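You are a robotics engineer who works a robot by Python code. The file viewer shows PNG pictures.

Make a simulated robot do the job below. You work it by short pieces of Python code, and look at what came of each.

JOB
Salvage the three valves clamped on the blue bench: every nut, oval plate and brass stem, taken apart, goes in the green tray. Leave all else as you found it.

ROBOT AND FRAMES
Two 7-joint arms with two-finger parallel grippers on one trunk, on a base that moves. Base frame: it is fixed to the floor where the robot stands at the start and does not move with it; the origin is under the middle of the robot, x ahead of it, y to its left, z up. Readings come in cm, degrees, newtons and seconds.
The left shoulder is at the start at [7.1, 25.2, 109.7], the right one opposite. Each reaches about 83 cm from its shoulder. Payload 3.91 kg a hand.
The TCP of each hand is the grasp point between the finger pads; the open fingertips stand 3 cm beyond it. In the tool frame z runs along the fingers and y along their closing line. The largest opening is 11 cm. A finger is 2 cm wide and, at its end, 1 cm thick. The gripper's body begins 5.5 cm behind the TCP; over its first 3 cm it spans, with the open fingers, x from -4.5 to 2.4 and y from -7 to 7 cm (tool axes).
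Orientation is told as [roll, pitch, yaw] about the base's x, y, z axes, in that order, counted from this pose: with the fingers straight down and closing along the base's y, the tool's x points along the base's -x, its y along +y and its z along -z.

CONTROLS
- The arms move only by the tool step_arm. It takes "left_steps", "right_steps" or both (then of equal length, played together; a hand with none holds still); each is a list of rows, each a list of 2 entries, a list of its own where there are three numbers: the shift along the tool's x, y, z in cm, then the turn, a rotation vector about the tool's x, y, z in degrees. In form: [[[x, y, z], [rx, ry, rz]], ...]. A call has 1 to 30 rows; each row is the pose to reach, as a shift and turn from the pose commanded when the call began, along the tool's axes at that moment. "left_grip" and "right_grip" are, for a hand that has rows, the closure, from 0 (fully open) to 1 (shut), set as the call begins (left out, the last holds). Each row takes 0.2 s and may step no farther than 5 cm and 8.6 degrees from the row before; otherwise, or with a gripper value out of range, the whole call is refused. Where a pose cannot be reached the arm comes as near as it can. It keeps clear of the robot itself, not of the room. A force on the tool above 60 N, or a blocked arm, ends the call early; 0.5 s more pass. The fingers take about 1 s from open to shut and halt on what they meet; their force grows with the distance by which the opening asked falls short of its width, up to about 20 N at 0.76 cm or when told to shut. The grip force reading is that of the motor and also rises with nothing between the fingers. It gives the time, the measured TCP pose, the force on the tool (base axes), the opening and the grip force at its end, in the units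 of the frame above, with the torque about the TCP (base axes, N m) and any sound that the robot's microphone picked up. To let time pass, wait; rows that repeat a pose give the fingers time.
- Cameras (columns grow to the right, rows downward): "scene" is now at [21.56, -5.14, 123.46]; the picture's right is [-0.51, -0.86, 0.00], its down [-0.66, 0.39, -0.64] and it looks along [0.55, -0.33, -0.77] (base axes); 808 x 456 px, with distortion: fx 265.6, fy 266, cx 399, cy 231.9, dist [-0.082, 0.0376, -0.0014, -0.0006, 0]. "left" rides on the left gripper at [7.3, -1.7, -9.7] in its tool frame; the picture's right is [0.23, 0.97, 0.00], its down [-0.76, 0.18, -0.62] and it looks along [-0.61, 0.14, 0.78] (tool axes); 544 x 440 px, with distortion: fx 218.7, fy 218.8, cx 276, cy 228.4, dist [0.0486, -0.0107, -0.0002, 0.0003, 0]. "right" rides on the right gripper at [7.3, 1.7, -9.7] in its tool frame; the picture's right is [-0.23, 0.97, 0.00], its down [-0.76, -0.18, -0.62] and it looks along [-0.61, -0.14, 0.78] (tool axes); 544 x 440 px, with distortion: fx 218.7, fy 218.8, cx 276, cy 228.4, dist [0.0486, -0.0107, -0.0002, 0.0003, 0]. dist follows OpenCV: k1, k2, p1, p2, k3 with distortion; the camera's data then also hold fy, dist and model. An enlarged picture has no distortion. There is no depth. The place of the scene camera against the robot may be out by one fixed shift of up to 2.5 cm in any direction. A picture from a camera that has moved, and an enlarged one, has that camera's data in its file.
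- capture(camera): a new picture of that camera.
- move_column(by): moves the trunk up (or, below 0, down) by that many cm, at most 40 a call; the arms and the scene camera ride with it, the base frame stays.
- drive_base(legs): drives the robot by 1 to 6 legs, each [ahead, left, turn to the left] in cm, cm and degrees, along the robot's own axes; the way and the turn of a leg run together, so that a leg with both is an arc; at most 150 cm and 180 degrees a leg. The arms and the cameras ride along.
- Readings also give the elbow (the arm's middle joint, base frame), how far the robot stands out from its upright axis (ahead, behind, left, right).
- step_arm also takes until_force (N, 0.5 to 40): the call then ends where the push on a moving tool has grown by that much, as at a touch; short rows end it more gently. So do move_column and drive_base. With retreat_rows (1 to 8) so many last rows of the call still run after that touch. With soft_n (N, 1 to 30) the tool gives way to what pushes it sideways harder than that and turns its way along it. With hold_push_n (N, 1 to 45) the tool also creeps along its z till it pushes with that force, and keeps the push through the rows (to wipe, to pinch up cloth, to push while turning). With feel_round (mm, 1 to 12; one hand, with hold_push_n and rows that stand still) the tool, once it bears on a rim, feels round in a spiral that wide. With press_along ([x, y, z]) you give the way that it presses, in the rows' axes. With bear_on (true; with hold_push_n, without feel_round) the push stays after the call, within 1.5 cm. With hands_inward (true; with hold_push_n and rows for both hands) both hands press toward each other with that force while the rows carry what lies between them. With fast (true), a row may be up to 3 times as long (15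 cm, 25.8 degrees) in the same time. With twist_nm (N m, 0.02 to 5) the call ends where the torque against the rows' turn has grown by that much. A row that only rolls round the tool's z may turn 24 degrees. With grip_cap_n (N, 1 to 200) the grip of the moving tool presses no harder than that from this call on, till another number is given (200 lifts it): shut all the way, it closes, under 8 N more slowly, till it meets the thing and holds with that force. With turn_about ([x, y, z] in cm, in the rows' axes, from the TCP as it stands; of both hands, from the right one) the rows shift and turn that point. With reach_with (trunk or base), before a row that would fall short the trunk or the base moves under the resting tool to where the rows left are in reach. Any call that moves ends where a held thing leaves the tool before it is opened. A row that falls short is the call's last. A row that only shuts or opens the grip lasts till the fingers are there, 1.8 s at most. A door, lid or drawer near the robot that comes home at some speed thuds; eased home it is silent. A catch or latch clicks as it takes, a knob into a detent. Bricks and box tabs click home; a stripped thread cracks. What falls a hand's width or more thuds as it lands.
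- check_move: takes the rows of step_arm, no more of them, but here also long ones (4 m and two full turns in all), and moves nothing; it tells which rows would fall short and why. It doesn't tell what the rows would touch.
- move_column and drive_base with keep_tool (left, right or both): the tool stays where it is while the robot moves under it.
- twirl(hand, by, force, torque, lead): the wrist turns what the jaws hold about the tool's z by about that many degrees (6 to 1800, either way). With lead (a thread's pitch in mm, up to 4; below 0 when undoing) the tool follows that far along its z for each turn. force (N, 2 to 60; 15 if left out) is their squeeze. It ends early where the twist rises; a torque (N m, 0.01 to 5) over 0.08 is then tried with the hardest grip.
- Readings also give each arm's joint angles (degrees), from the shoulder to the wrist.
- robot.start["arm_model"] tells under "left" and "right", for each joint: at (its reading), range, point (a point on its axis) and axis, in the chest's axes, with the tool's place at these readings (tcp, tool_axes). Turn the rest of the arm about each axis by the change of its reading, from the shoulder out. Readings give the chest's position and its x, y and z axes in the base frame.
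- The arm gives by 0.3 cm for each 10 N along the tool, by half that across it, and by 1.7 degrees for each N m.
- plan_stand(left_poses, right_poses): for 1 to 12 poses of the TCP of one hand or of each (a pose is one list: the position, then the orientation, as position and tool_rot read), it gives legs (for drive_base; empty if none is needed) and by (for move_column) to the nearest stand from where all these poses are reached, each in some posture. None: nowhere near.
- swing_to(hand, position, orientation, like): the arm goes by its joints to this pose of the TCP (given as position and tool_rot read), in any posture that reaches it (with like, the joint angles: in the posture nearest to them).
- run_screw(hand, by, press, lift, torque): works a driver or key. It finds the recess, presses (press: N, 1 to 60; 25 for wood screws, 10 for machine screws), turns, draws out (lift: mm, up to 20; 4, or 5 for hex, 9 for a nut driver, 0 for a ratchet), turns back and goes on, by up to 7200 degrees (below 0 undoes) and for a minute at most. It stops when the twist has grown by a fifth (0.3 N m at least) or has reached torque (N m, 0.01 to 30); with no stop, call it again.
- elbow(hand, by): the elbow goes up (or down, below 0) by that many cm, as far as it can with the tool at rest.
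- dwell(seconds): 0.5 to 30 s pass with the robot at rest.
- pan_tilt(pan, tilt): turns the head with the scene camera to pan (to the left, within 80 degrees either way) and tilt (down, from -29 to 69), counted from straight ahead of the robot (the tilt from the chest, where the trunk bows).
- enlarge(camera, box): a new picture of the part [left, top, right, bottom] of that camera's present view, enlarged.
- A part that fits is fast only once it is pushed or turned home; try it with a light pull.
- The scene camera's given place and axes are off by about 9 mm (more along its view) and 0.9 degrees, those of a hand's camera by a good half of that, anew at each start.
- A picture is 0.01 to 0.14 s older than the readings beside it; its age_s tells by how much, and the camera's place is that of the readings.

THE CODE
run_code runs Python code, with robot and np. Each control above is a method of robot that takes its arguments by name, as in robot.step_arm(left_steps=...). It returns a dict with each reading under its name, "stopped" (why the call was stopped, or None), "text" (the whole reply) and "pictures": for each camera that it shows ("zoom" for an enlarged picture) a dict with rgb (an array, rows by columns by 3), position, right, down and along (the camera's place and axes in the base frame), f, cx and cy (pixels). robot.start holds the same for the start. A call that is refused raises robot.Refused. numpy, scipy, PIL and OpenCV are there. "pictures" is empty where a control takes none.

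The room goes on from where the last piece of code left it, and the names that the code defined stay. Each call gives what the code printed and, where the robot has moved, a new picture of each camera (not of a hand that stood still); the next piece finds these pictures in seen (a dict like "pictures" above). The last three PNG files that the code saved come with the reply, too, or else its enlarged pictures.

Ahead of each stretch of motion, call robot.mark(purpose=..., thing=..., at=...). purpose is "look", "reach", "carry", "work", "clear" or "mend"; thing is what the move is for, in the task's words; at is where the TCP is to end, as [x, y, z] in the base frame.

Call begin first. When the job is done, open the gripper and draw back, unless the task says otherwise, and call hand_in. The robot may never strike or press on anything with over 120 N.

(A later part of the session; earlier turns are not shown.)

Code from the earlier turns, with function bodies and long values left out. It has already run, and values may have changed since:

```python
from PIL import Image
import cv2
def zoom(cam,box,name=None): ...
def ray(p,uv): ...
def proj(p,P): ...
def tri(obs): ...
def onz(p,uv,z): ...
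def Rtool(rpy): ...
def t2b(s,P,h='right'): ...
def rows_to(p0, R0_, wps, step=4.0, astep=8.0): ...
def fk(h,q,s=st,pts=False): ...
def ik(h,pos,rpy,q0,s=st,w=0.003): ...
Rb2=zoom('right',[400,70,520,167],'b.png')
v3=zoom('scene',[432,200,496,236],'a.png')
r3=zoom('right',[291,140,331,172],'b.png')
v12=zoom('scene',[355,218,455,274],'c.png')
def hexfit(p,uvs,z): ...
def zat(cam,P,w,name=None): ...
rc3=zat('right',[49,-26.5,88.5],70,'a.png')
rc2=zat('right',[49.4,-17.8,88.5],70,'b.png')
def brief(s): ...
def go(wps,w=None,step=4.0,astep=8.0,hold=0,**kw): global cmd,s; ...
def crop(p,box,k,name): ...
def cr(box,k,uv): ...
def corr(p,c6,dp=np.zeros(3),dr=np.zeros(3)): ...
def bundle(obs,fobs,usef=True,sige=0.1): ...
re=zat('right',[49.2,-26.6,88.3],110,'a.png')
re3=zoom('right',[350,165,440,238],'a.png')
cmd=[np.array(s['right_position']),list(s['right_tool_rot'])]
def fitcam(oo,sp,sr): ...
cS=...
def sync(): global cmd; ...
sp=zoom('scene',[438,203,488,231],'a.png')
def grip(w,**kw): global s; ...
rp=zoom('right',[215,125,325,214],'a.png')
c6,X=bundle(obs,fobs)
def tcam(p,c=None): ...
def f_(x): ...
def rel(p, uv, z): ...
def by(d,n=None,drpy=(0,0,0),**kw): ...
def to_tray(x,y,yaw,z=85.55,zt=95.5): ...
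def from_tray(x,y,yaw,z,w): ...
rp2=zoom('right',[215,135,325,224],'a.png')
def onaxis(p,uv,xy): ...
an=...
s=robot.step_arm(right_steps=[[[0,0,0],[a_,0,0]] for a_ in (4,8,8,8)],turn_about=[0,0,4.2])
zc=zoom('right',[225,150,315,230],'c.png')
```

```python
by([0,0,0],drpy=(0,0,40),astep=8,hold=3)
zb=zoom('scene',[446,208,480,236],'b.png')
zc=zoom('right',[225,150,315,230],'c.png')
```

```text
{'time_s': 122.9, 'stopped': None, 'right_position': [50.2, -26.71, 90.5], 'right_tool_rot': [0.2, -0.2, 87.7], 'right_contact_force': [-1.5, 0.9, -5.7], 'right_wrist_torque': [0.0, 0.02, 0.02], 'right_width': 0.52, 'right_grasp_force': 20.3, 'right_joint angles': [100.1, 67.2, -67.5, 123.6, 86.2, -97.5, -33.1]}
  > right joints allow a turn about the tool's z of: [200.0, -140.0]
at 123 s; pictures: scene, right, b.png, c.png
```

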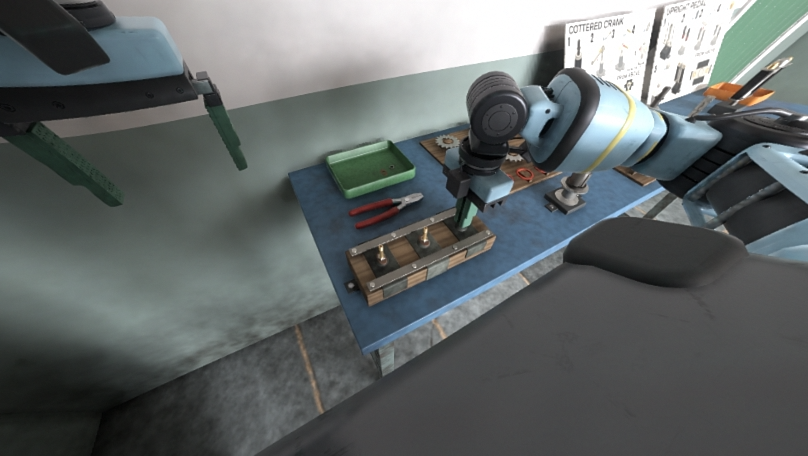

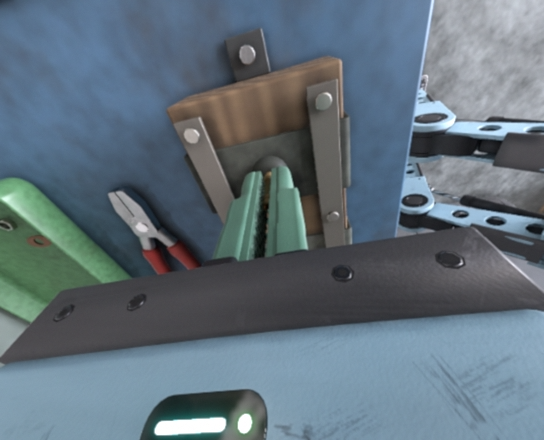

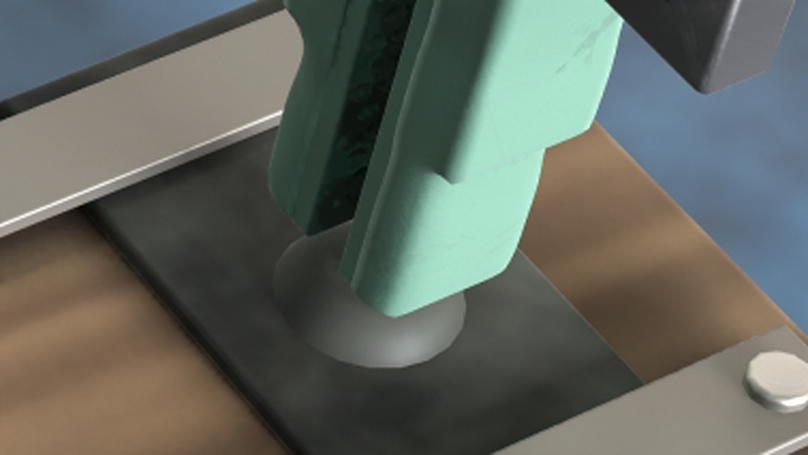

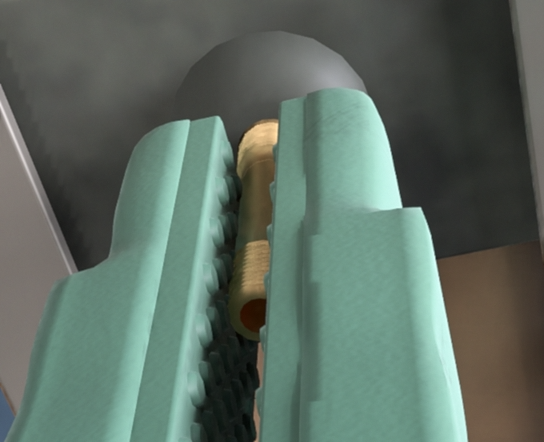

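```python
def mom(s,d=4.7):
    r=Rtool(s['right_tool_rot'])@[0,0,d/100];return np.array(s['right_wrist_torque'])-np.cross(r,s['right_contact_force'])
def tilt(da,piv,dz=0,hold=1):
    global s
    n=int(np.ceil(abs(da)/6));rows=[[[0,0,-dz*i/n],[da*i/n,0,0]] for i in range(1,n+1)];rows+=[rows[-1]]*hold
    s=robot.step_arm(right_steps=rows,turn_about=[0,0,piv])
    print(s['stopped'],s['right_position'],s['right_tool_rot'],s['right_contact_force'],'M',mom(s,piv),'w',s['right_width'],[l for l in s['text'].split('\n') if 'sound' in l or 'heard' in l])
tilt(11,5.0)
za=zoom('right',[225,150,315,230],'a.png')
tilt(-22,5.0);tilt(22,5.0);tilt(-22,5.0);tilt(22,5.0)
zb=zoom('right',[225,150,315,230],'b.png')
zc=zoom('scene',[435,200,495,240],'c.png')
```

```text
None [49.67, -26.71, 90.63] [-10.4, -0.3, 87.6] [9.0, -0.2, -4.2] M [-0.    0.83 -0.03] w 0.8 []
None [50.71, -26.63, 90.7] [10.6, -0.3, 87.9] [-11.2, 1.3, -2.4] M [-0.03 -0.91 -0.01] w 0.79 []
None [49.67, -26.74, 90.75] [-10.6, -0.2, 87.6] [8.9, -0.7, -0.1] M [0.08 0.83 0.  ] w 0.75 []
None [50.82, -26.83, 90.85] [10.8, -0.2, 88.0] [-10.9, 1.2, 2.7] M [-0.07 -0.93 -0.03] w 0.74 []
None [49.84, -26.56, 90.81] [-10.5, -0.4, 87.5] [10.6, -1.0, 1.8] M [0.05 0.94 0.03] w 0.74 []
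at 128 s; pictures: scene, right, a.png, b.png, c.png
```

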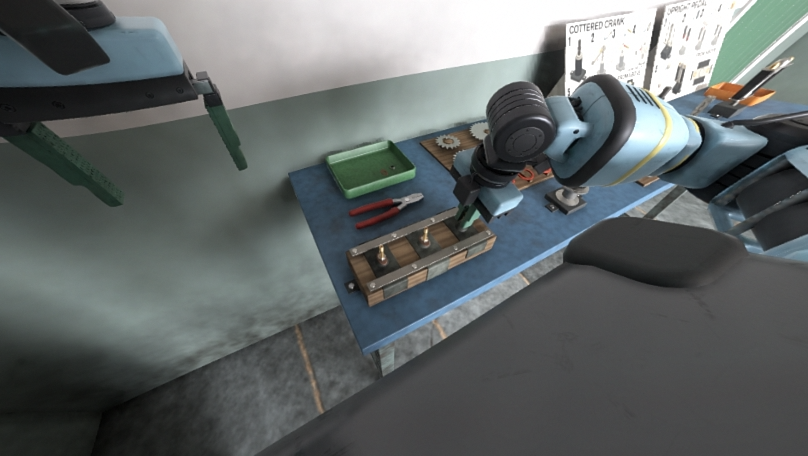

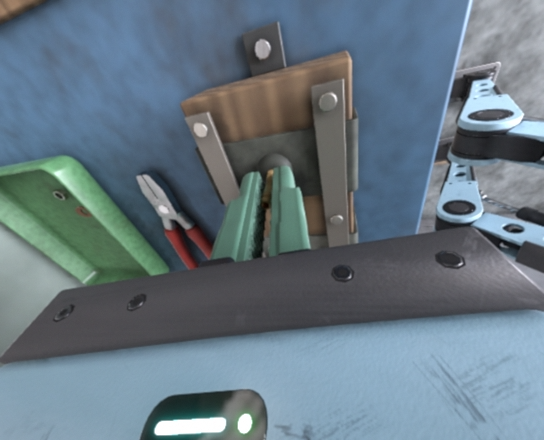

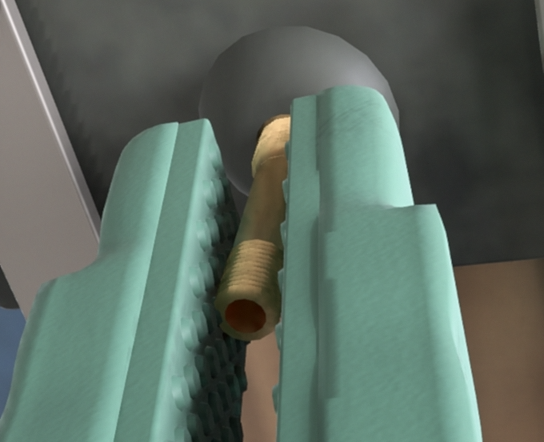

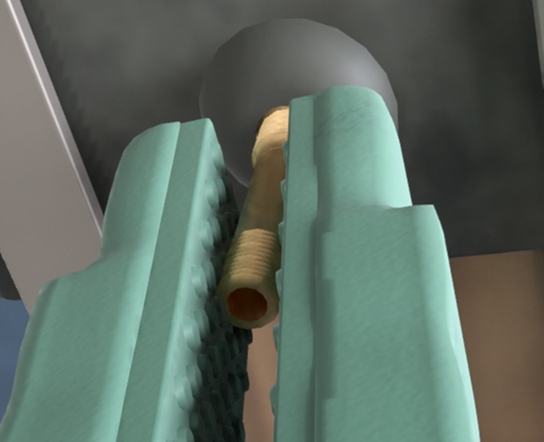

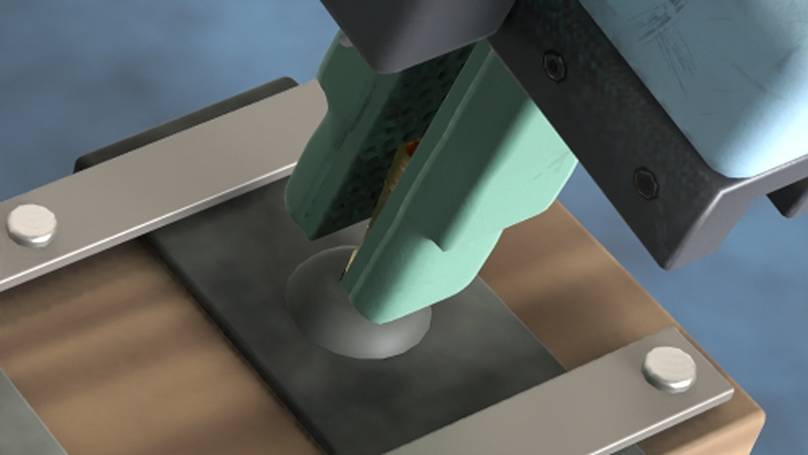

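```python
tilt(-5,5.0,hold=2);za=zoom('right',[225,150,315,230],'a.png')
tilt(-3,5.0,hold=2);zb=zoom('right',[225,150,315,230],'b.png')
tilt(-3,5.0,hold=2)
by([0,0,0.6],step=0.2,hold=2)
zc=zoom('right',[225,140,315,220],'c.png')
```

```text
None [49.86, -26.64, 90.87] [-5.6, -0.3, 87.7] [5.1, -0.5, 2.2] M [0.03 0.53 0.02] w 0.6 []
None [50.1, -26.66, 90.7] [-2.7, -0.3, 87.4] [2.6, -1.8, 0.1] M [0.08 0.36 0.03] w 0.53 []
None [50.19, -26.57, 90.91] [0.0, -0.2, 88.2] [-0.5, -0.9, -0.1] M [ 0.03 -0.05 -0.02] w 0.49 []
{'time_s': 131.6, 'stopped': None, 'right_position': [50.2, -26.57, 90.91], 'right_tool_rot': [0.2, -0.3, 88.2], 'right_contact_force': [-0.8, 1.2, -15.1], 'right_wrist_torque': [0.06, -0.02, -0.02], 'right_width': 0.49, 'right_grasp_force': 19.7, 'right_joint angles': [98.9, 67.0, -65.6, 123.6, 86.4, -98.5, -33.5]}
  > right joints allow a turn about the tool's z of: [200.0, -140.0]
at 132 s; pictures: scene, right, a.png, b.png, c.png
```

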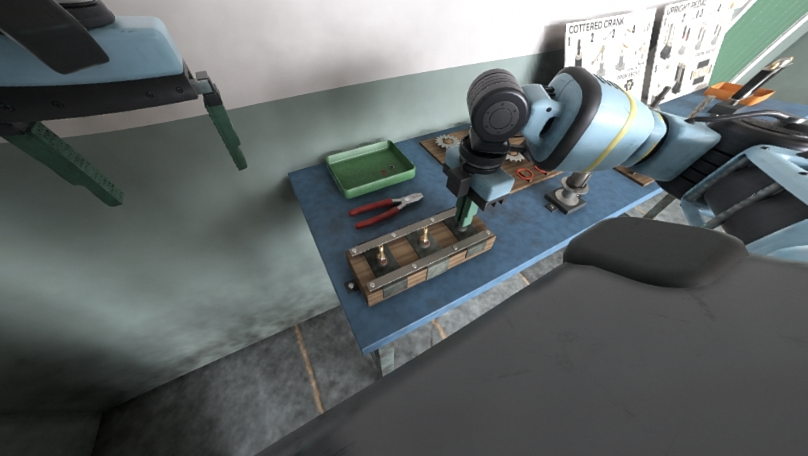

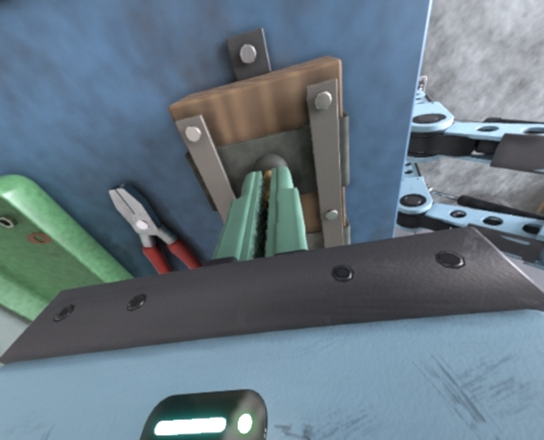

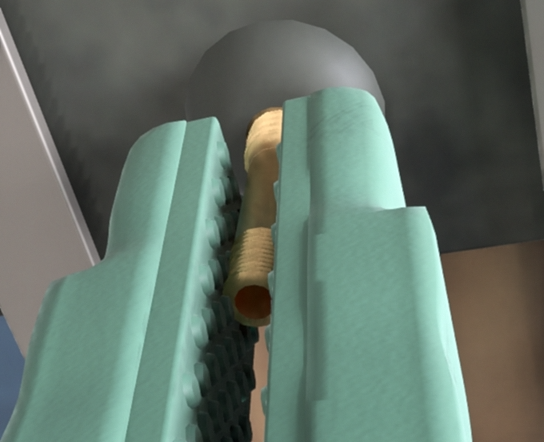

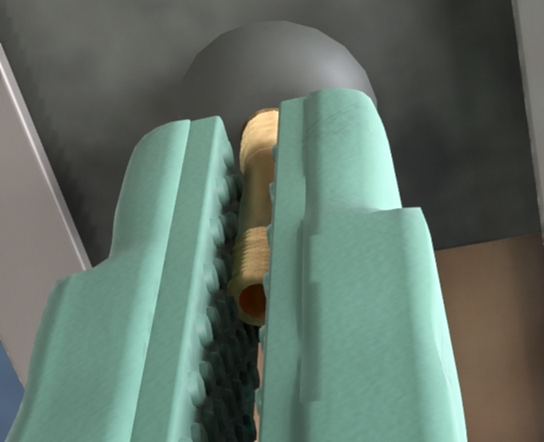

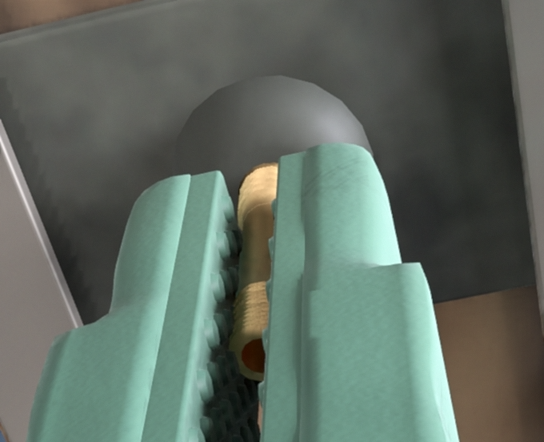

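```python
by([0,0,0.25],step=0.13,hold=3)
za=zoom('right',[225,140,315,220],'a.png')
if s['right_contact_force'][2]<-17:
    by([0,0,0.25],step=0.13,hold=3)
    zb=zoom('right',[225,140,315,220],'b.png')
```

```text
{'time_s': 132.7, 'stopped': None, 'right_position': [50.24, -26.65, 91.22], 'right_tool_rot': [0.2, -0.2, 88.2], 'right_contact_force': [-2.0, 1.7, -14.1], 'right_wrist_torque': [0.02, 0.02, 0.01], 'right_width': 0.49, 'right_grasp_force': 20.6, 'right_joint angles': [99.2, 67.0, -65.4, 123.6, 86.7, -98.9, -33.4]}
  > right joints allow a turn about the tool's z of: [200.0, -140.0]
at 133 s; pictures: scene, a.png
```

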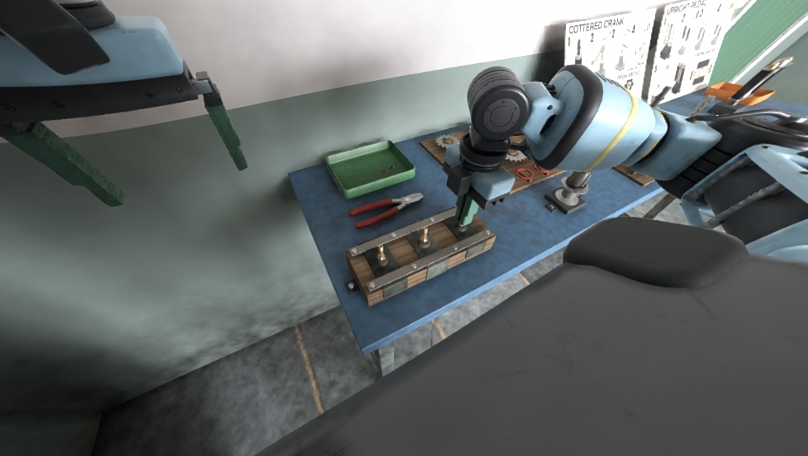

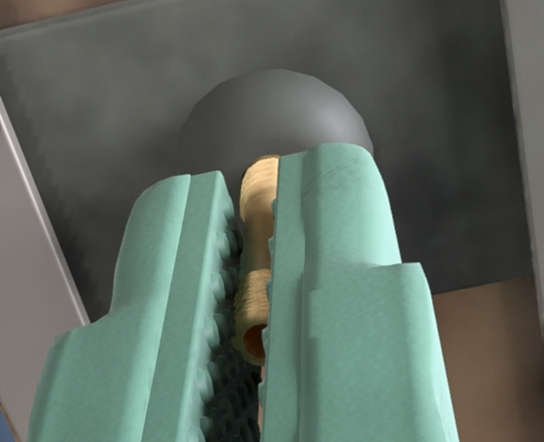

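```python
za=zoom('scene',[340,183,432,235],'a.png')
zb=zoom('scene',[540,0,808,200],'b.png')
zc=zoom('left',[0,60,100,140],'c.png')
```

```text
at 133 s; pictures: a.png, b.png, c.png
```

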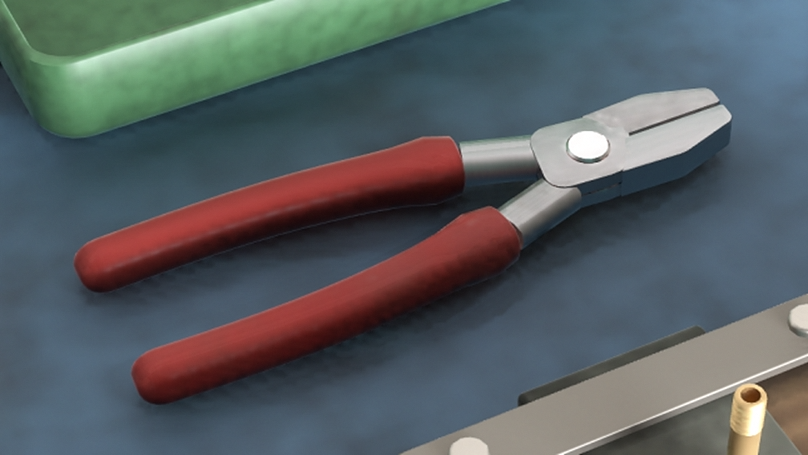

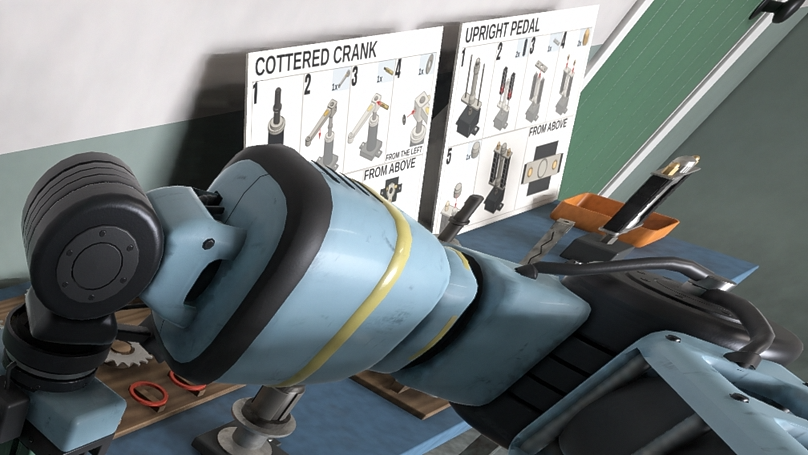

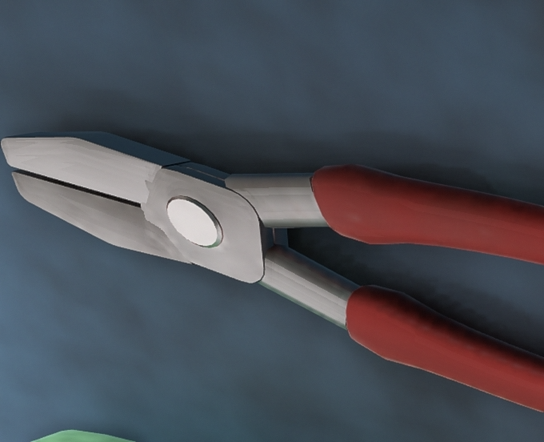

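```python
from scipy.ndimage import map_coordinates, gaussian_filter1d
def rect(p,uv,z=90.3,half=0.45,N=270):
    c0=onz(p,uv,z);g=np.linspace(-half,half,N);XX,YY=np.meshgrid(g,g)
    Q=proj(p,np.c_[c0[0]+XX.ravel(),c0[1]+YY.ravel(),np.full(XX.size,z)])
    return np.stack([map_coordinates(p['rgb'][...,k].astype(float),[Q[:,1],Q[:,0]],order=3).reshape(N,N) for k in range(3)],-1).clip(0,255).astype(np.uint8)
ims=[rect(corr(rc3,c6),(189,283)),rect(corr(re,c6),(207,293)),rect(corr(rp,c6),(252,360)),rect(corr(sp,cS),(434,151))]
Image.fromarray(np.hstack(ims)).save('a.png')
import os;print(sorted(os.listdir('.'))[-30:])
```

```text
['.link', '.mark', '.new', '.shown', 'a.png', 'b.png', 'c.png', 'now.json', 'pics', 'printed.txt']
at 133 s; pictures: a.png
```

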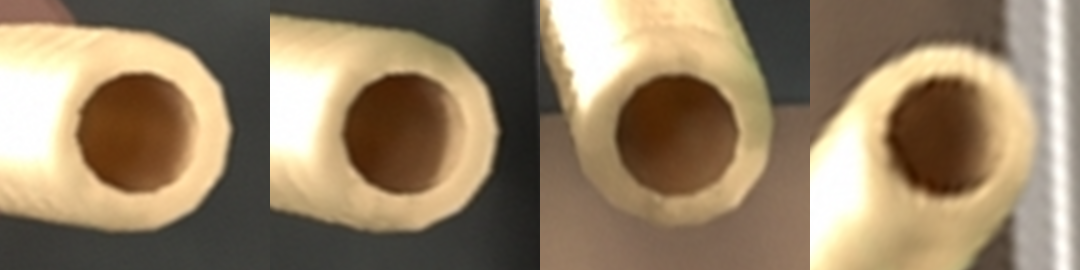

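```python
robot.mark(purpose='mend',thing='brass stem of the right valve',at=[50.22,-26.66,89.9])
grip(1.6)
za=zoom('right',[235,160,305,230],'a.png');sa=s
dz=89.9-s['right_position'][2]
by([0,0,dz],step=1.0)
grip(0)
robot.mark(purpose='work',thing='brass stem of the right valve',at=[50.22,-26.66,89.9])
by([0,0,0],drpy=(0,0,90),astep=8.5,hold=3)
zb=zoom('right',[235,160,305,230],'b.png')
```

```text
{'time_s': 134.2, 'stopped': None, 'right_position': [50.23, -26.64, 91.23], 'right_tool_rot': [-0.1, -0.2, 88.1], 'right_contact_force': [0.0, 0.3, -1.1], 'right_wrist_torque': [0.0, 0.0, 0.0], 'right_width': 1.59, 'right_grasp_force': 0.0, 'right_joint angles': [99.1, 67.0, -65.3, 123.7, 86.4, -98.8, -33.4]}
  > right joints allow a turn about the tool's z of: [200.0, -140.0]
{'time_s': 134.9, 'stopped': None, 'right_position': [50.25, -26.75, 90.22], 'right_tool_rot': [0.0, -0.2, 88.1], 'right_contact_force': [0.5, -0.2, -0.9], 'right_wrist_torque': [0.01, -0.02, 0.01], 'right_width': 1.59, 'right_grasp_force': 0.1, 'right_joint angles': [98.0, 67.1, -65.8, 123.7, 85.3, -97.8, -33.5]}
  > right joints allow a turn about the tool's z of: [200.0, -130.0]
{'time_s': 135.5, 'stopped': None, 'right_position': [50.25, -26.74, 90.22], 'right_tool_rot': [0.1, -0.2, 87.8], 'right_contact_force': [0.9, -0.3, -0.1], 'right_wrist_torque': [0.02, 0.01, 0.0], 'right_width': 0.59, 'right_grasp_force': 20.1, 'right_joint angles': [98.0, 67.1, -65.8, 123.7, 85.3, -97.8, -33.2]}
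  > right joints allow a turn about the tool's z of: [200.0, -130.0]
{'time_s': 138.4, 'stopped': None, 'right_position': [50.24, -26.78, 90.26], 'right_tool_rot': [0.1, -0.3, 178.1], 'right_contact_force': [-1.7, -2.4, -0.1], 'right_wrist_torque': [-0.07, 0.04, -0.03], 'right_width': 0.59, 'right_grasp_force': 19.7, 'right_joint angles': [98.9, 67.0, -66.6, 123.6, 85.6, -98.0, -123.3]}
  > right joints allow a turn about the tool's z of: [290.0, -40.0]
at 138 s; pictures: scene, right, a.png, b.png
```

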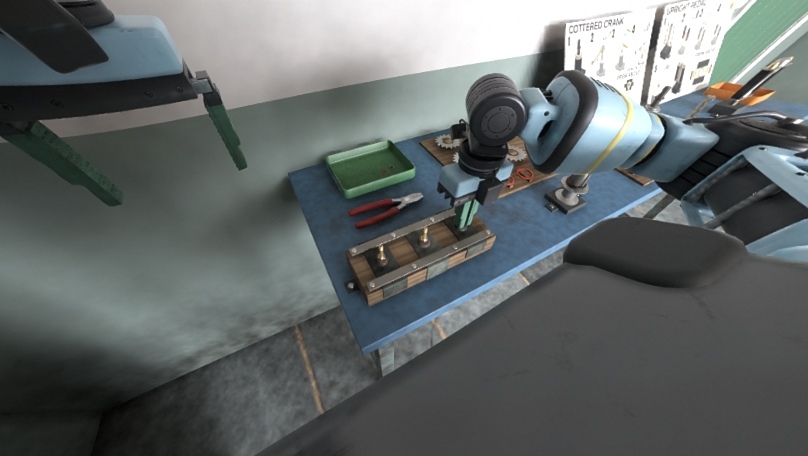

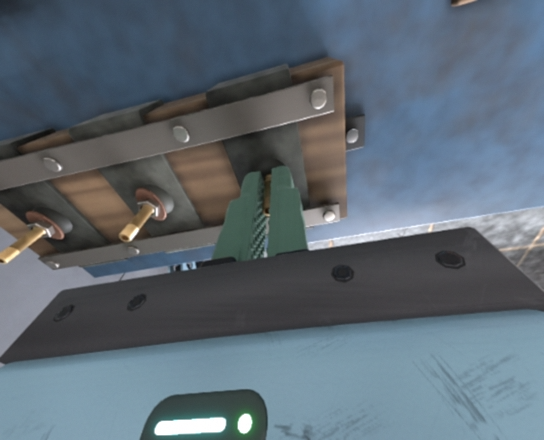

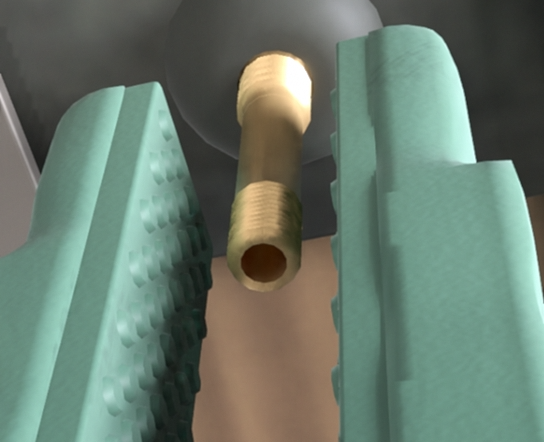

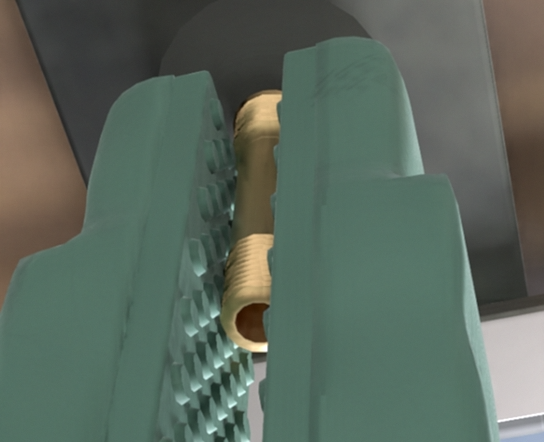

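```python
def marks(im):
    im=im.copy();N=im.shape[0]
    for k in range(14):
        a_=np.radians(-2+k*360/14);cv2.line(im,(int(N/2+N*.42*np.cos(a_)),int(N/2+N*.42*np.sin(a_))),(int(N/2+N*.5*np.cos(a_)),int(N/2+N*.5*np.sin(a_))),(255,0,0),1)
    return im
zc=zoom('right',[255,190,285,214])
u=proj(zc,onz(zb,(255,324),90.3))
ims=[rect(corr(rp,c6),(252,360),N=400),rect(corr(za,c6),(264,262),N=400),rect(corr(zc,c6),u,N=400)]
Image.fromarray(np.hstack([marks(i) for i in ims])).save('a.png')
```

```text
at 138 s; pictures: a.png
```

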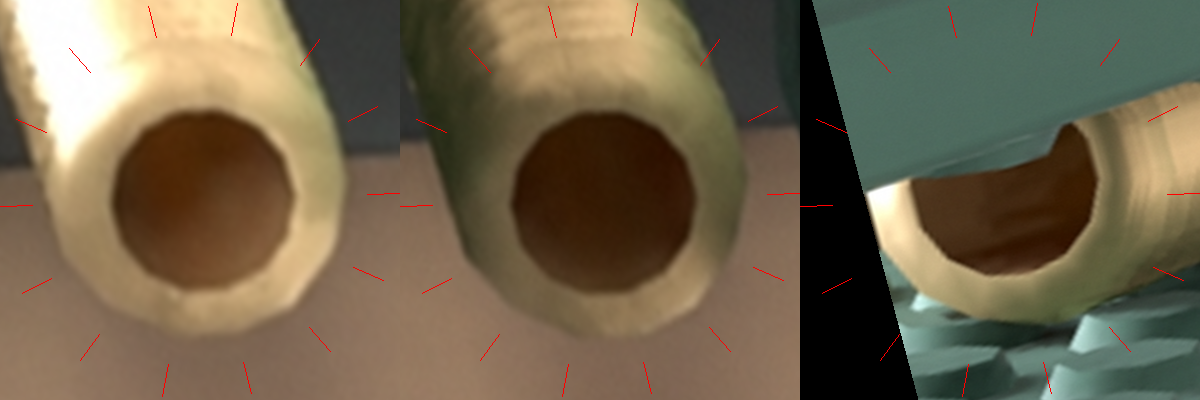

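```python
def phase(im,c0,a0,a1,r0=92):
    g=im.astype(float)[...,1];an=np.radians(np.arange(a0,a1,1.));rr=np.arange(r0-22,r0+22,.25);pts=[]
    for a_ in an:
        v=map_coordinates(g,[c0[1]+rr*np.sin(a_),c0[0]+rr*np.cos(a_)],order=1);d=gaussian_filter1d(v,8,order=1);r=rr[np.argmax(d)]
        pts.append([c0[0]+r*np.cos(a_),c0[1]+r*np.sin(a_)])
    pts=np.array(pts);out=[]
    for n in (12,14,16):
        an2=np.arctan2(*(pts-c0).T[::-1]);r=np.linalg.norm(pts-c0,axis=1)
        A=np.c_[np.ones(len(r)),np.cos(an2),np.sin(an2),np.cos(2*an2),np.sin(2*an2),np.cos(n*an2),np.sin(n*an2)]
        k=np.linalg.lstsq(A,r,rcond=None)[0];out.append((n,round(np.hypot(*k[-2:]),2),round(np.degrees(np.arctan2(k[-1],k[-2]))/n,1),k[1:3].round(1)))
    return out
print(phase(ims[0],(203,200),0,360));print(phase(ims[1],(204,202),0,360));print(phase(ims[2],(205,183),-30,170))
print(phase(rect(corr(re,c6),(207,293),N=400),(202,198),0,360))
print(np.mean([robot.dwell(seconds=0.5)['right_wrist_torque'] for i in range(1)],0))
```

```text
[(12, np.float64(0.08), np.float64(-11.7), array([-0.6, -0.2])), (14, np.float64(0.83), np.float64(-2.4), array([-0.6, -0.2])), (16, np.float64(0.07), np.float64(3.8), array([-0.6, -0.2]))]
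[(12, np.float64(0.09), np.float64(-10.4), array([-1. ,  0.2])), (14, np.float64(0.81), np.float64(-2.2), array([-1. ,  0.2])), (16, np.float64(0.03), np.float64(11.0), array([-1. ,  0.2]))]
[(12, np.float64(0.11), np.float64(0.1), array([-1.6, -0.2])), (14, np.float64(0.85), np.float64(-1.6), array([-1.8, -0.2])), (16, np.float64(0.17), np.float64(-5.1), array([-1.6, -0.2]))]
[(12, np.float64(1.05), np.float64(3.0), array([-4. , -0.9])), (14, np.float64(0.66), np.float64(3.1), array([-4. , -0.9])), (16, np.float64(0.69), np.float64(-7.5), array([-4. , -0.9]))]
[-0.04  0.04 -0.01]
at 139 s; pictures: scene
```

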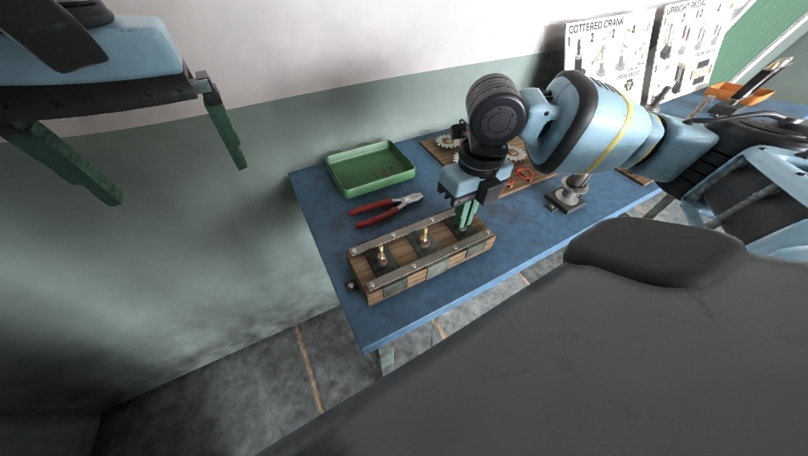

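```python
robot.mark(purpose='work',thing='brass stem of the right valve',at=(cmd[0]+[0,0,1.2]).tolist())
base=cmd[0].copy();yaw=cmd[1][2]
def lean(a_,dz,piv=5.5):
    rpy=[a_,0,yaw];P=base+[0,0,dz-piv];return (P-Rtool(rpy)@[0,0,piv],rpy)
def quiet(wps,**kw):
    import io,contextlib
    with contextlib.redirect_stdout(io.StringIO()): go(wps,**kw)
    print(s['stopped'],s['right_position'],s['right_tool_rot'],s['right_contact_force'],'M',mom(s),'w',s['right_width'],[l for l in s['text'].split('\n') if not l.startswith(('left_','right','time_s','trunk travel','robot x','stands out','chest','head pan'))])
quiet([lean(0,.45)],step=.25)
for i,a_ in enumerate((13,-13,13,-13,13,-13)):
    quiet([lean(0,.47+.1*i),lean(a_,.52+.1*i)],astep=6.6,hold=1)
    if abs(s['right_contact_force'][2])<3 and np.linalg.norm(mom(s))<.3: break
za=zoom('right',[225,140,315,220],'a.png')
quiet([lean(0,.62+.1*i)],astep=6.6,hold=2)
zb=zoom('right',[225,140,315,220],'b.png')
```

```text
None [50.24, -26.78, 90.26] [0.1, -0.3, 178.1] [0.2, -3.8, -10.0] M [ 0.13 -0.01  0.02] w 0.59 []
None [50.25, -26.11, 90.43] [12.4, -0.2, 177.5] [-1.3, -17.5, -3.8] M [ 1.15 -0.03  0.  ] w 0.93 []
None [50.21, -27.16, 90.56] [-12.7, -0.2, 178.4] [-1.1, 12.2, -8.9] M [-0.85 -0.    0.02] w 0.87 []
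None [50.31, -26.13, 90.6] [12.3, 0.0, 177.4] [-2.1, -15.7, -5.3] M [ 0.99 -0.03  0.02] w 0.83 []
None [50.06, -27.22, 90.71] [-12.7, 0.2, 178.2] [0.4, 10.8, -5.7] M [-0.8   0.05 -0.02] w 0.85 []
None [50.34, -26.08, 90.88] [12.5, -0.1, 177.4] [-2.6, -18.3, -6.7] M [ 0.99 -0.12 -0.01] w 0.81 []
None [50.11, -27.39, 90.93] [-12.9, 0.0, 178.0] [0.2, 11.4, -7.4] M [-0.71  0.03  0.05] w 0.84 []
None [50.19, -26.61, 91.09] [0.1, 0.1, 177.8] [-0.1, -2.9, -5.3] M [ 0.06 -0.02  0.01] w 0.49 []
at 148 s; pictures: scene, right, a.png, b.png
```

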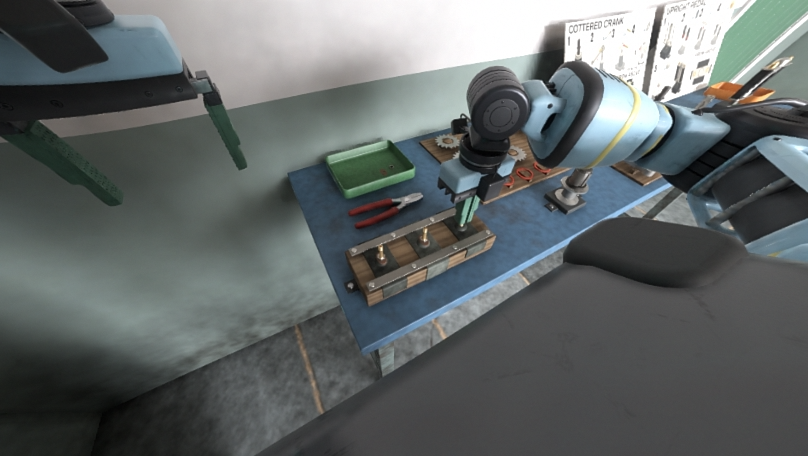

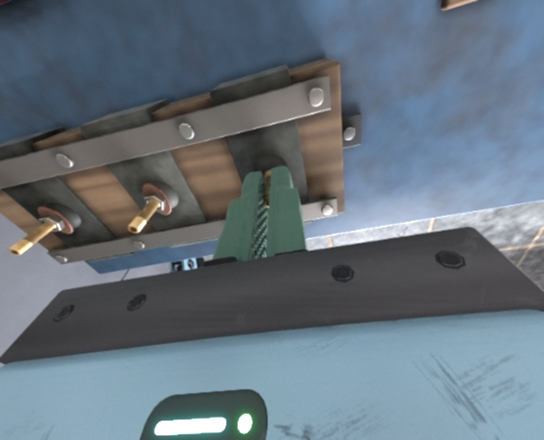

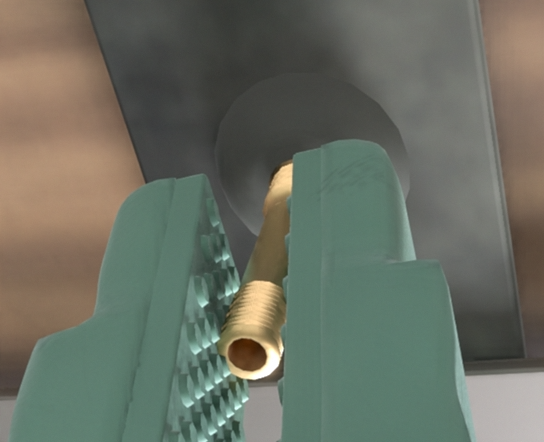

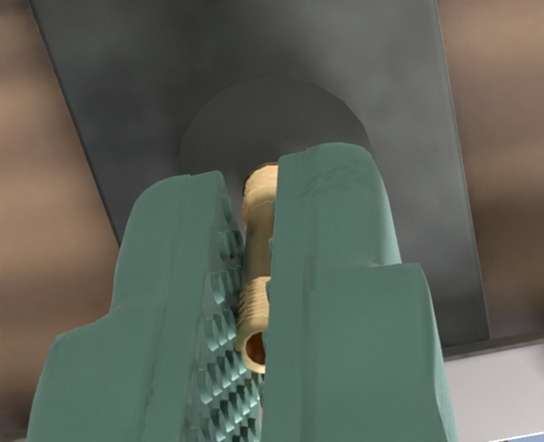

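```python
by([0,0,0.45],step=0.1,hold=2)
s=robot.dwell(seconds=5);brief(s)
zb=zoom('right',[225,140,315,220],'b.png')
```

```text
{'time_s': 149.3, 'stopped': None, 'right_position': [50.33, -26.68, 91.39], 'right_tool_rot': [0.1, -0.1, 177.8], 'right_contact_force': [-1.5, -2.8, -14.6], 'right_wrist_torque': [-0.05, 0.03, 0.0], 'right_width': 0.5, 'right_grasp_force': 20.2, 'right_joint angles': [104.3, 67.5, -70.7, 123.7, 87.7, -97.4, -122.8]}
  > right joints allow a turn about the tool's z of: [290.0, -50.0]
{'time_s': 154.3, 'stopped': None, 'right_position': [50.33, -26.68, 91.42], 'right_tool_rot': [0.1, -0.1, 177.8], 'right_contact_force': [-2.1, -0.6, -13.9], 'right_wrist_torque': [-0.05, 0.06, -0.02], 'right_width': 0.49, 'right_grasp_force': 20.2, 'right_joint angles': [104.3, 67.5, -70.7, 123.6, 87.8, -97.5, -122.8]}
at 154 s; pictures: scene, b.png
```

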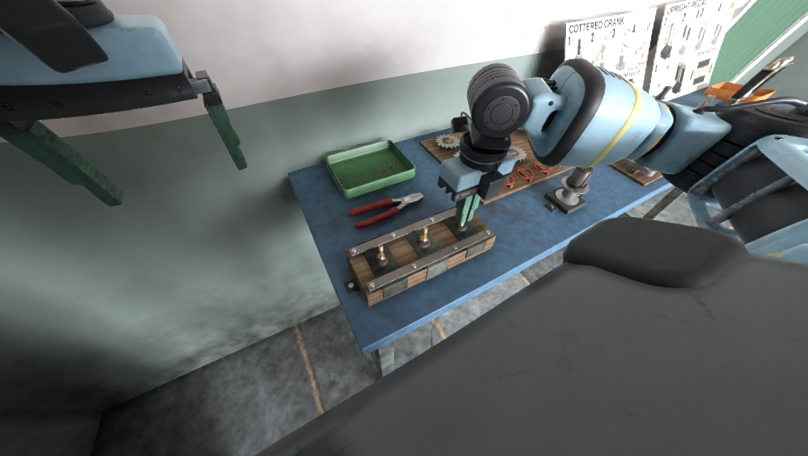

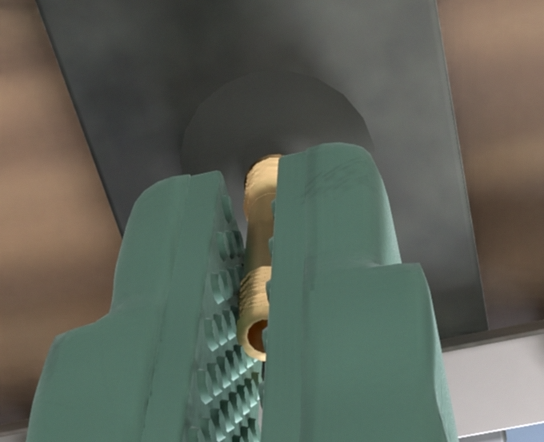

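```python
V3=np.array([50.24,-26.73])
t3s=onz(corr(v3,cS),(413,147),90.3);t2s=onz(corr(v12,cS),(567,78),90.3);t1s=onz(corr(v12,cS),(207,224),90.3)
print(t3s,t2s,t1s)
print(onz(corr(rc2,c6),(236,288),90.3)-onz(corr(rc3,c6),(189,283),90.3),onz(corr(Rb2,c6),(232,321),90.3)-onz(corr(r3,c6),(312,359),90.3))
print(hexfit(corr(re3,c6),[(149,240),(203,207),(250,222),(147,283)],87.4),hexfit(corr(rc2,c6),[(130,160),(175,128),(220,143),(220,188),(131,205)],87.4))
V2=V3+(t2s-t3s)[:2];V1=V3+(t1s-t3s)[:2];print(V2,V1)
robot.mark(purpose='clear',thing='brass stem of the right valve',at=[50.25,-26.7,95])
grip(2.4);sync();cmd[1]=[0,0,cmd[1][2]]
robot.mark(purpose='reach',thing='nut of the middle valve',at=[*V2,90])
go([([*V3,94.8],[0,0,155]),([*(V3+V2)/2,95.6],[0,0,100]),([*V2,94.8],[0,0,48]),([*V2,91.0],[0,0,29])],step=2,astep=8.4)
rn=zoom('right',[225,140,315,220],'a.png')
```

```text
[ 50.27 -26.61  90.3 ] [ 50.59 -18.    90.3 ] [50.88 -9.47 90.3 ]
[0.31 8.6  0.  ] [ 0.69 17.22  0.  ]
(array([ 50.57, -18.03]), np.float64(1.16), np.float64(27.7)) (array([ 50.61, -18.13]), np.float64(1.14), np.float64(27.4))
[ 50.56 -18.12] [50.85 -9.6 ]
{'time_s': 155.8, 'stopped': None, 'right_position': [50.33, -26.67, 91.42], 'right_tool_rot': [0.0, 0.0, 177.8], 'right_contact_force': [-0.6, 0.2, 0.4], 'right_wrist_torque': [-0.01, 0.01, 0.0], 'right_width': 2.38, 'right_grasp_force': 0.2, 'right_joint angles': [104.2, 67.6, -70.6, 123.6, 87.7, -97.3, -123.0]}
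  > right joints allow a turn about the tool's z of: [290.0, -50.0]
{'time_s': 160.1, 'stopped': None, 'right_position': [50.43, -18.1, 91.52], 'right_tool_rot': [0.0, 0.1, 29.0], 'right_contact_force': [0.1, 1.1, 0.0], 'right_wrist_torque': [0.02, -0.04, 0.0], 'right_width': 2.38, 'right_grasp_force': 0.0, 'right_joint angles': [106.7, 53.8, -73.4, 124.3, 87.0, -99.3, 40.1]}
  > right joints allow a turn about the tool's z of: [130.0, -210.0]
at 160 s; pictures: scene, right, a.png
```

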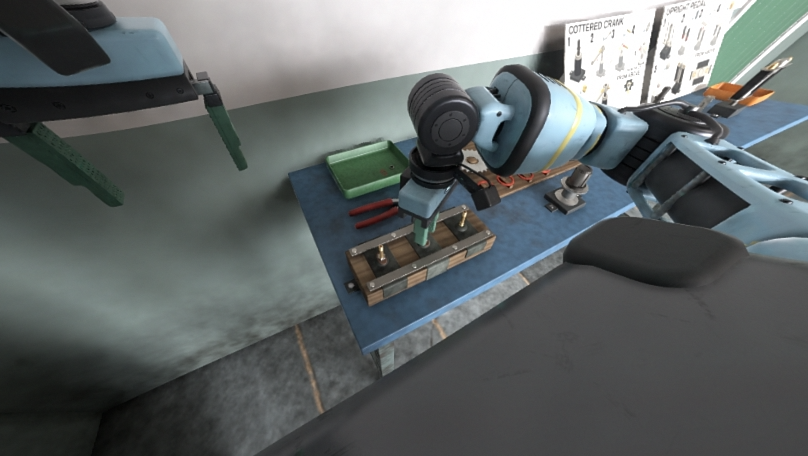

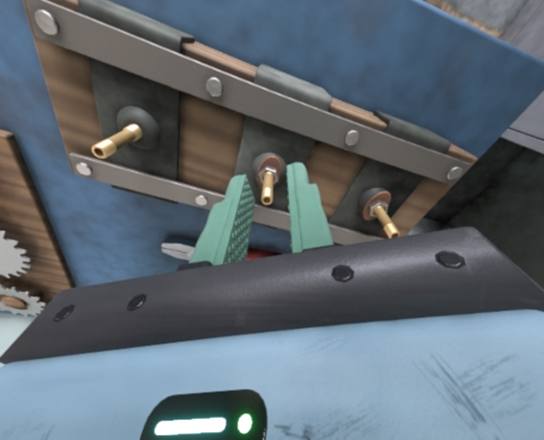

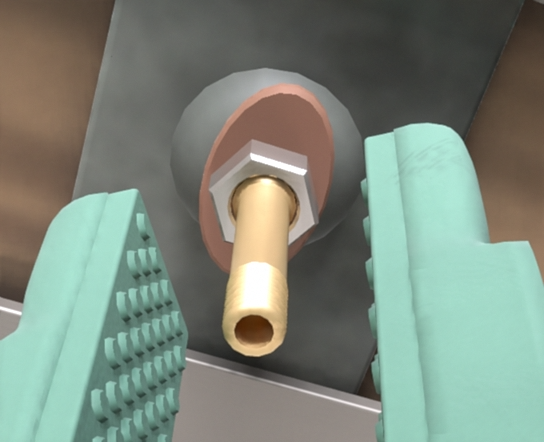

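```python
print(rel(rn,(254,330),90.3),rel(rn,(264,203),87.4))
print(hexfit(corr(rn,c6),[(210,190),(252,154),(306,169),(317,219)],87.4))
b3=zoom('right',[85,100,165,165],'a.png')
b3s=zoom('scene',[446,204,484,234],'b.png')
n1=zoom('right',[350,180,420,243],'c.png')
```

```text
[ 0.09 -0.09] [ 0.1 -0.1]
(array([ 50.47, -18.16]), np.float64(1.19), np.float64(28.6))
at 160 s; pictures: a.png, b.png, c.png
```

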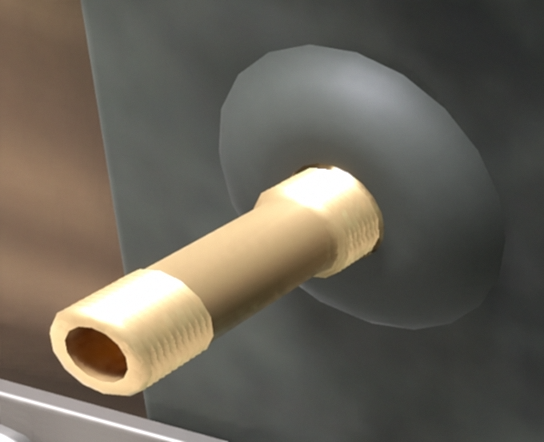

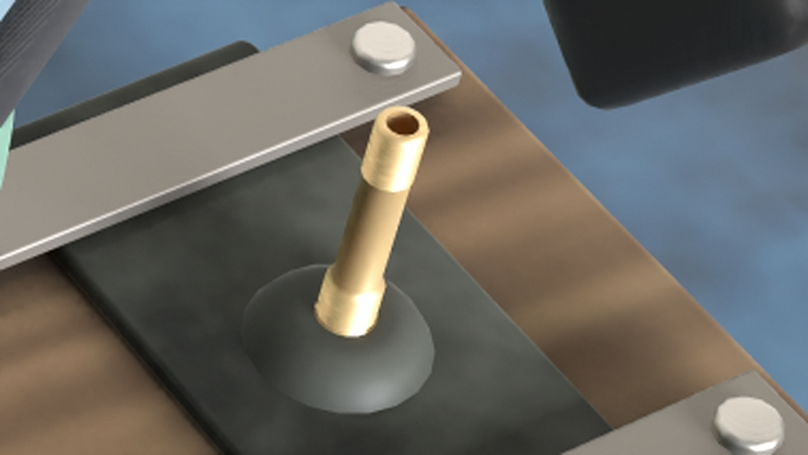

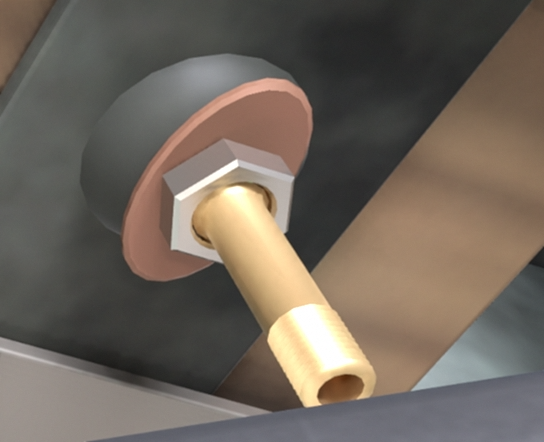

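```python
cmd[0]=np.array(s['right_position'])
by([0.08,-0.08,90.5-cmd[0][2]],step=0.35,w=1.55)
by([0,0,-1.0],step=0.1,until_force=2.5)
rn=zoom('right',[225,135,315,208],'a.png')
if s['stopped'] and abs(s['right_position'][2]-89.95)<0.22:
    robot.mark(purpose='work',thing='nut of the middle valve',at=[*V2,90.8])
    s=robot.twirl(hand='right',by=-1800,force=20,torque=0.4,lead=-1.0);brief(s)
    rn2=zoom('right',[225,135,315,208],'b.png')
```

```text
{'time_s': 161.0, 'stopped': None, 'right_position': [50.57, -18.17, 90.48], 'right_tool_rot': [0.2, -0.1, 29.0], 'right_contact_force': [-0.3, 0.2, -0.3], 'right_wrist_torque': [-0.03, 0.0, 0.0], 'right_width': 1.62, 'right_grasp_force': 0.0, 'right_joint angles': [105.4, 54.1, -73.9, 124.2, 85.5, -98.1, 39.5]}
  > right joints allow a turn about the tool's z of: [130.0, -210.0]
{'time_s': 163.0, 'stopped': "stopped in row 8 (right hand): the force on the tool changed by as much as was asked; the commanded pose now lies on the row's line, as far along as the tool got", 'right_position': [50.65, -18.16, 90.0], 'right_tool_rot': [0.0, -0.1, 29.0], 'right_contact_force': [0.0, 0.0, 0.2], 'right_wrist_torque': [0.02, -0.02, -0.01], 'right_width': 1.62, 'right_grasp_force': 0.0, 'right_joint angles': [104.9, 54.1, -74.1, 124.1, 84.8, -97.7, 39.4]}
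  > right joints allow a turn about the tool's z of: [130.0, -210.0]
  > stopped in row 8 (right hand): the force on the tool changed by as much as was asked; the commanded pose now lies on the row's line, as far along as the tool got
{'time_s': 227.4, 'stopped': 'it has come off its thread and is still held', 'right_position': [50.53, -18.25, 91.15], 'right_tool_rot': [-0.8, -0.4, -150.3], 'right_contact_force': [0.3, 0.3, -0.2], 'right_wrist_torque': [-0.01, 0.03, 0.01], 'right_width': 1.13, 'right_grasp_force': 19.8, 'right_joint angles': [97.4, 52.0, -62.5, 123.7, 84.4, -105.1, -141.9]}
  > fingers rolled: -1800.0
  > strokes: 11
  > stopped: it has come off its thread and is still held
at 227 s; pictures: scene, right, a.png, b.png
```

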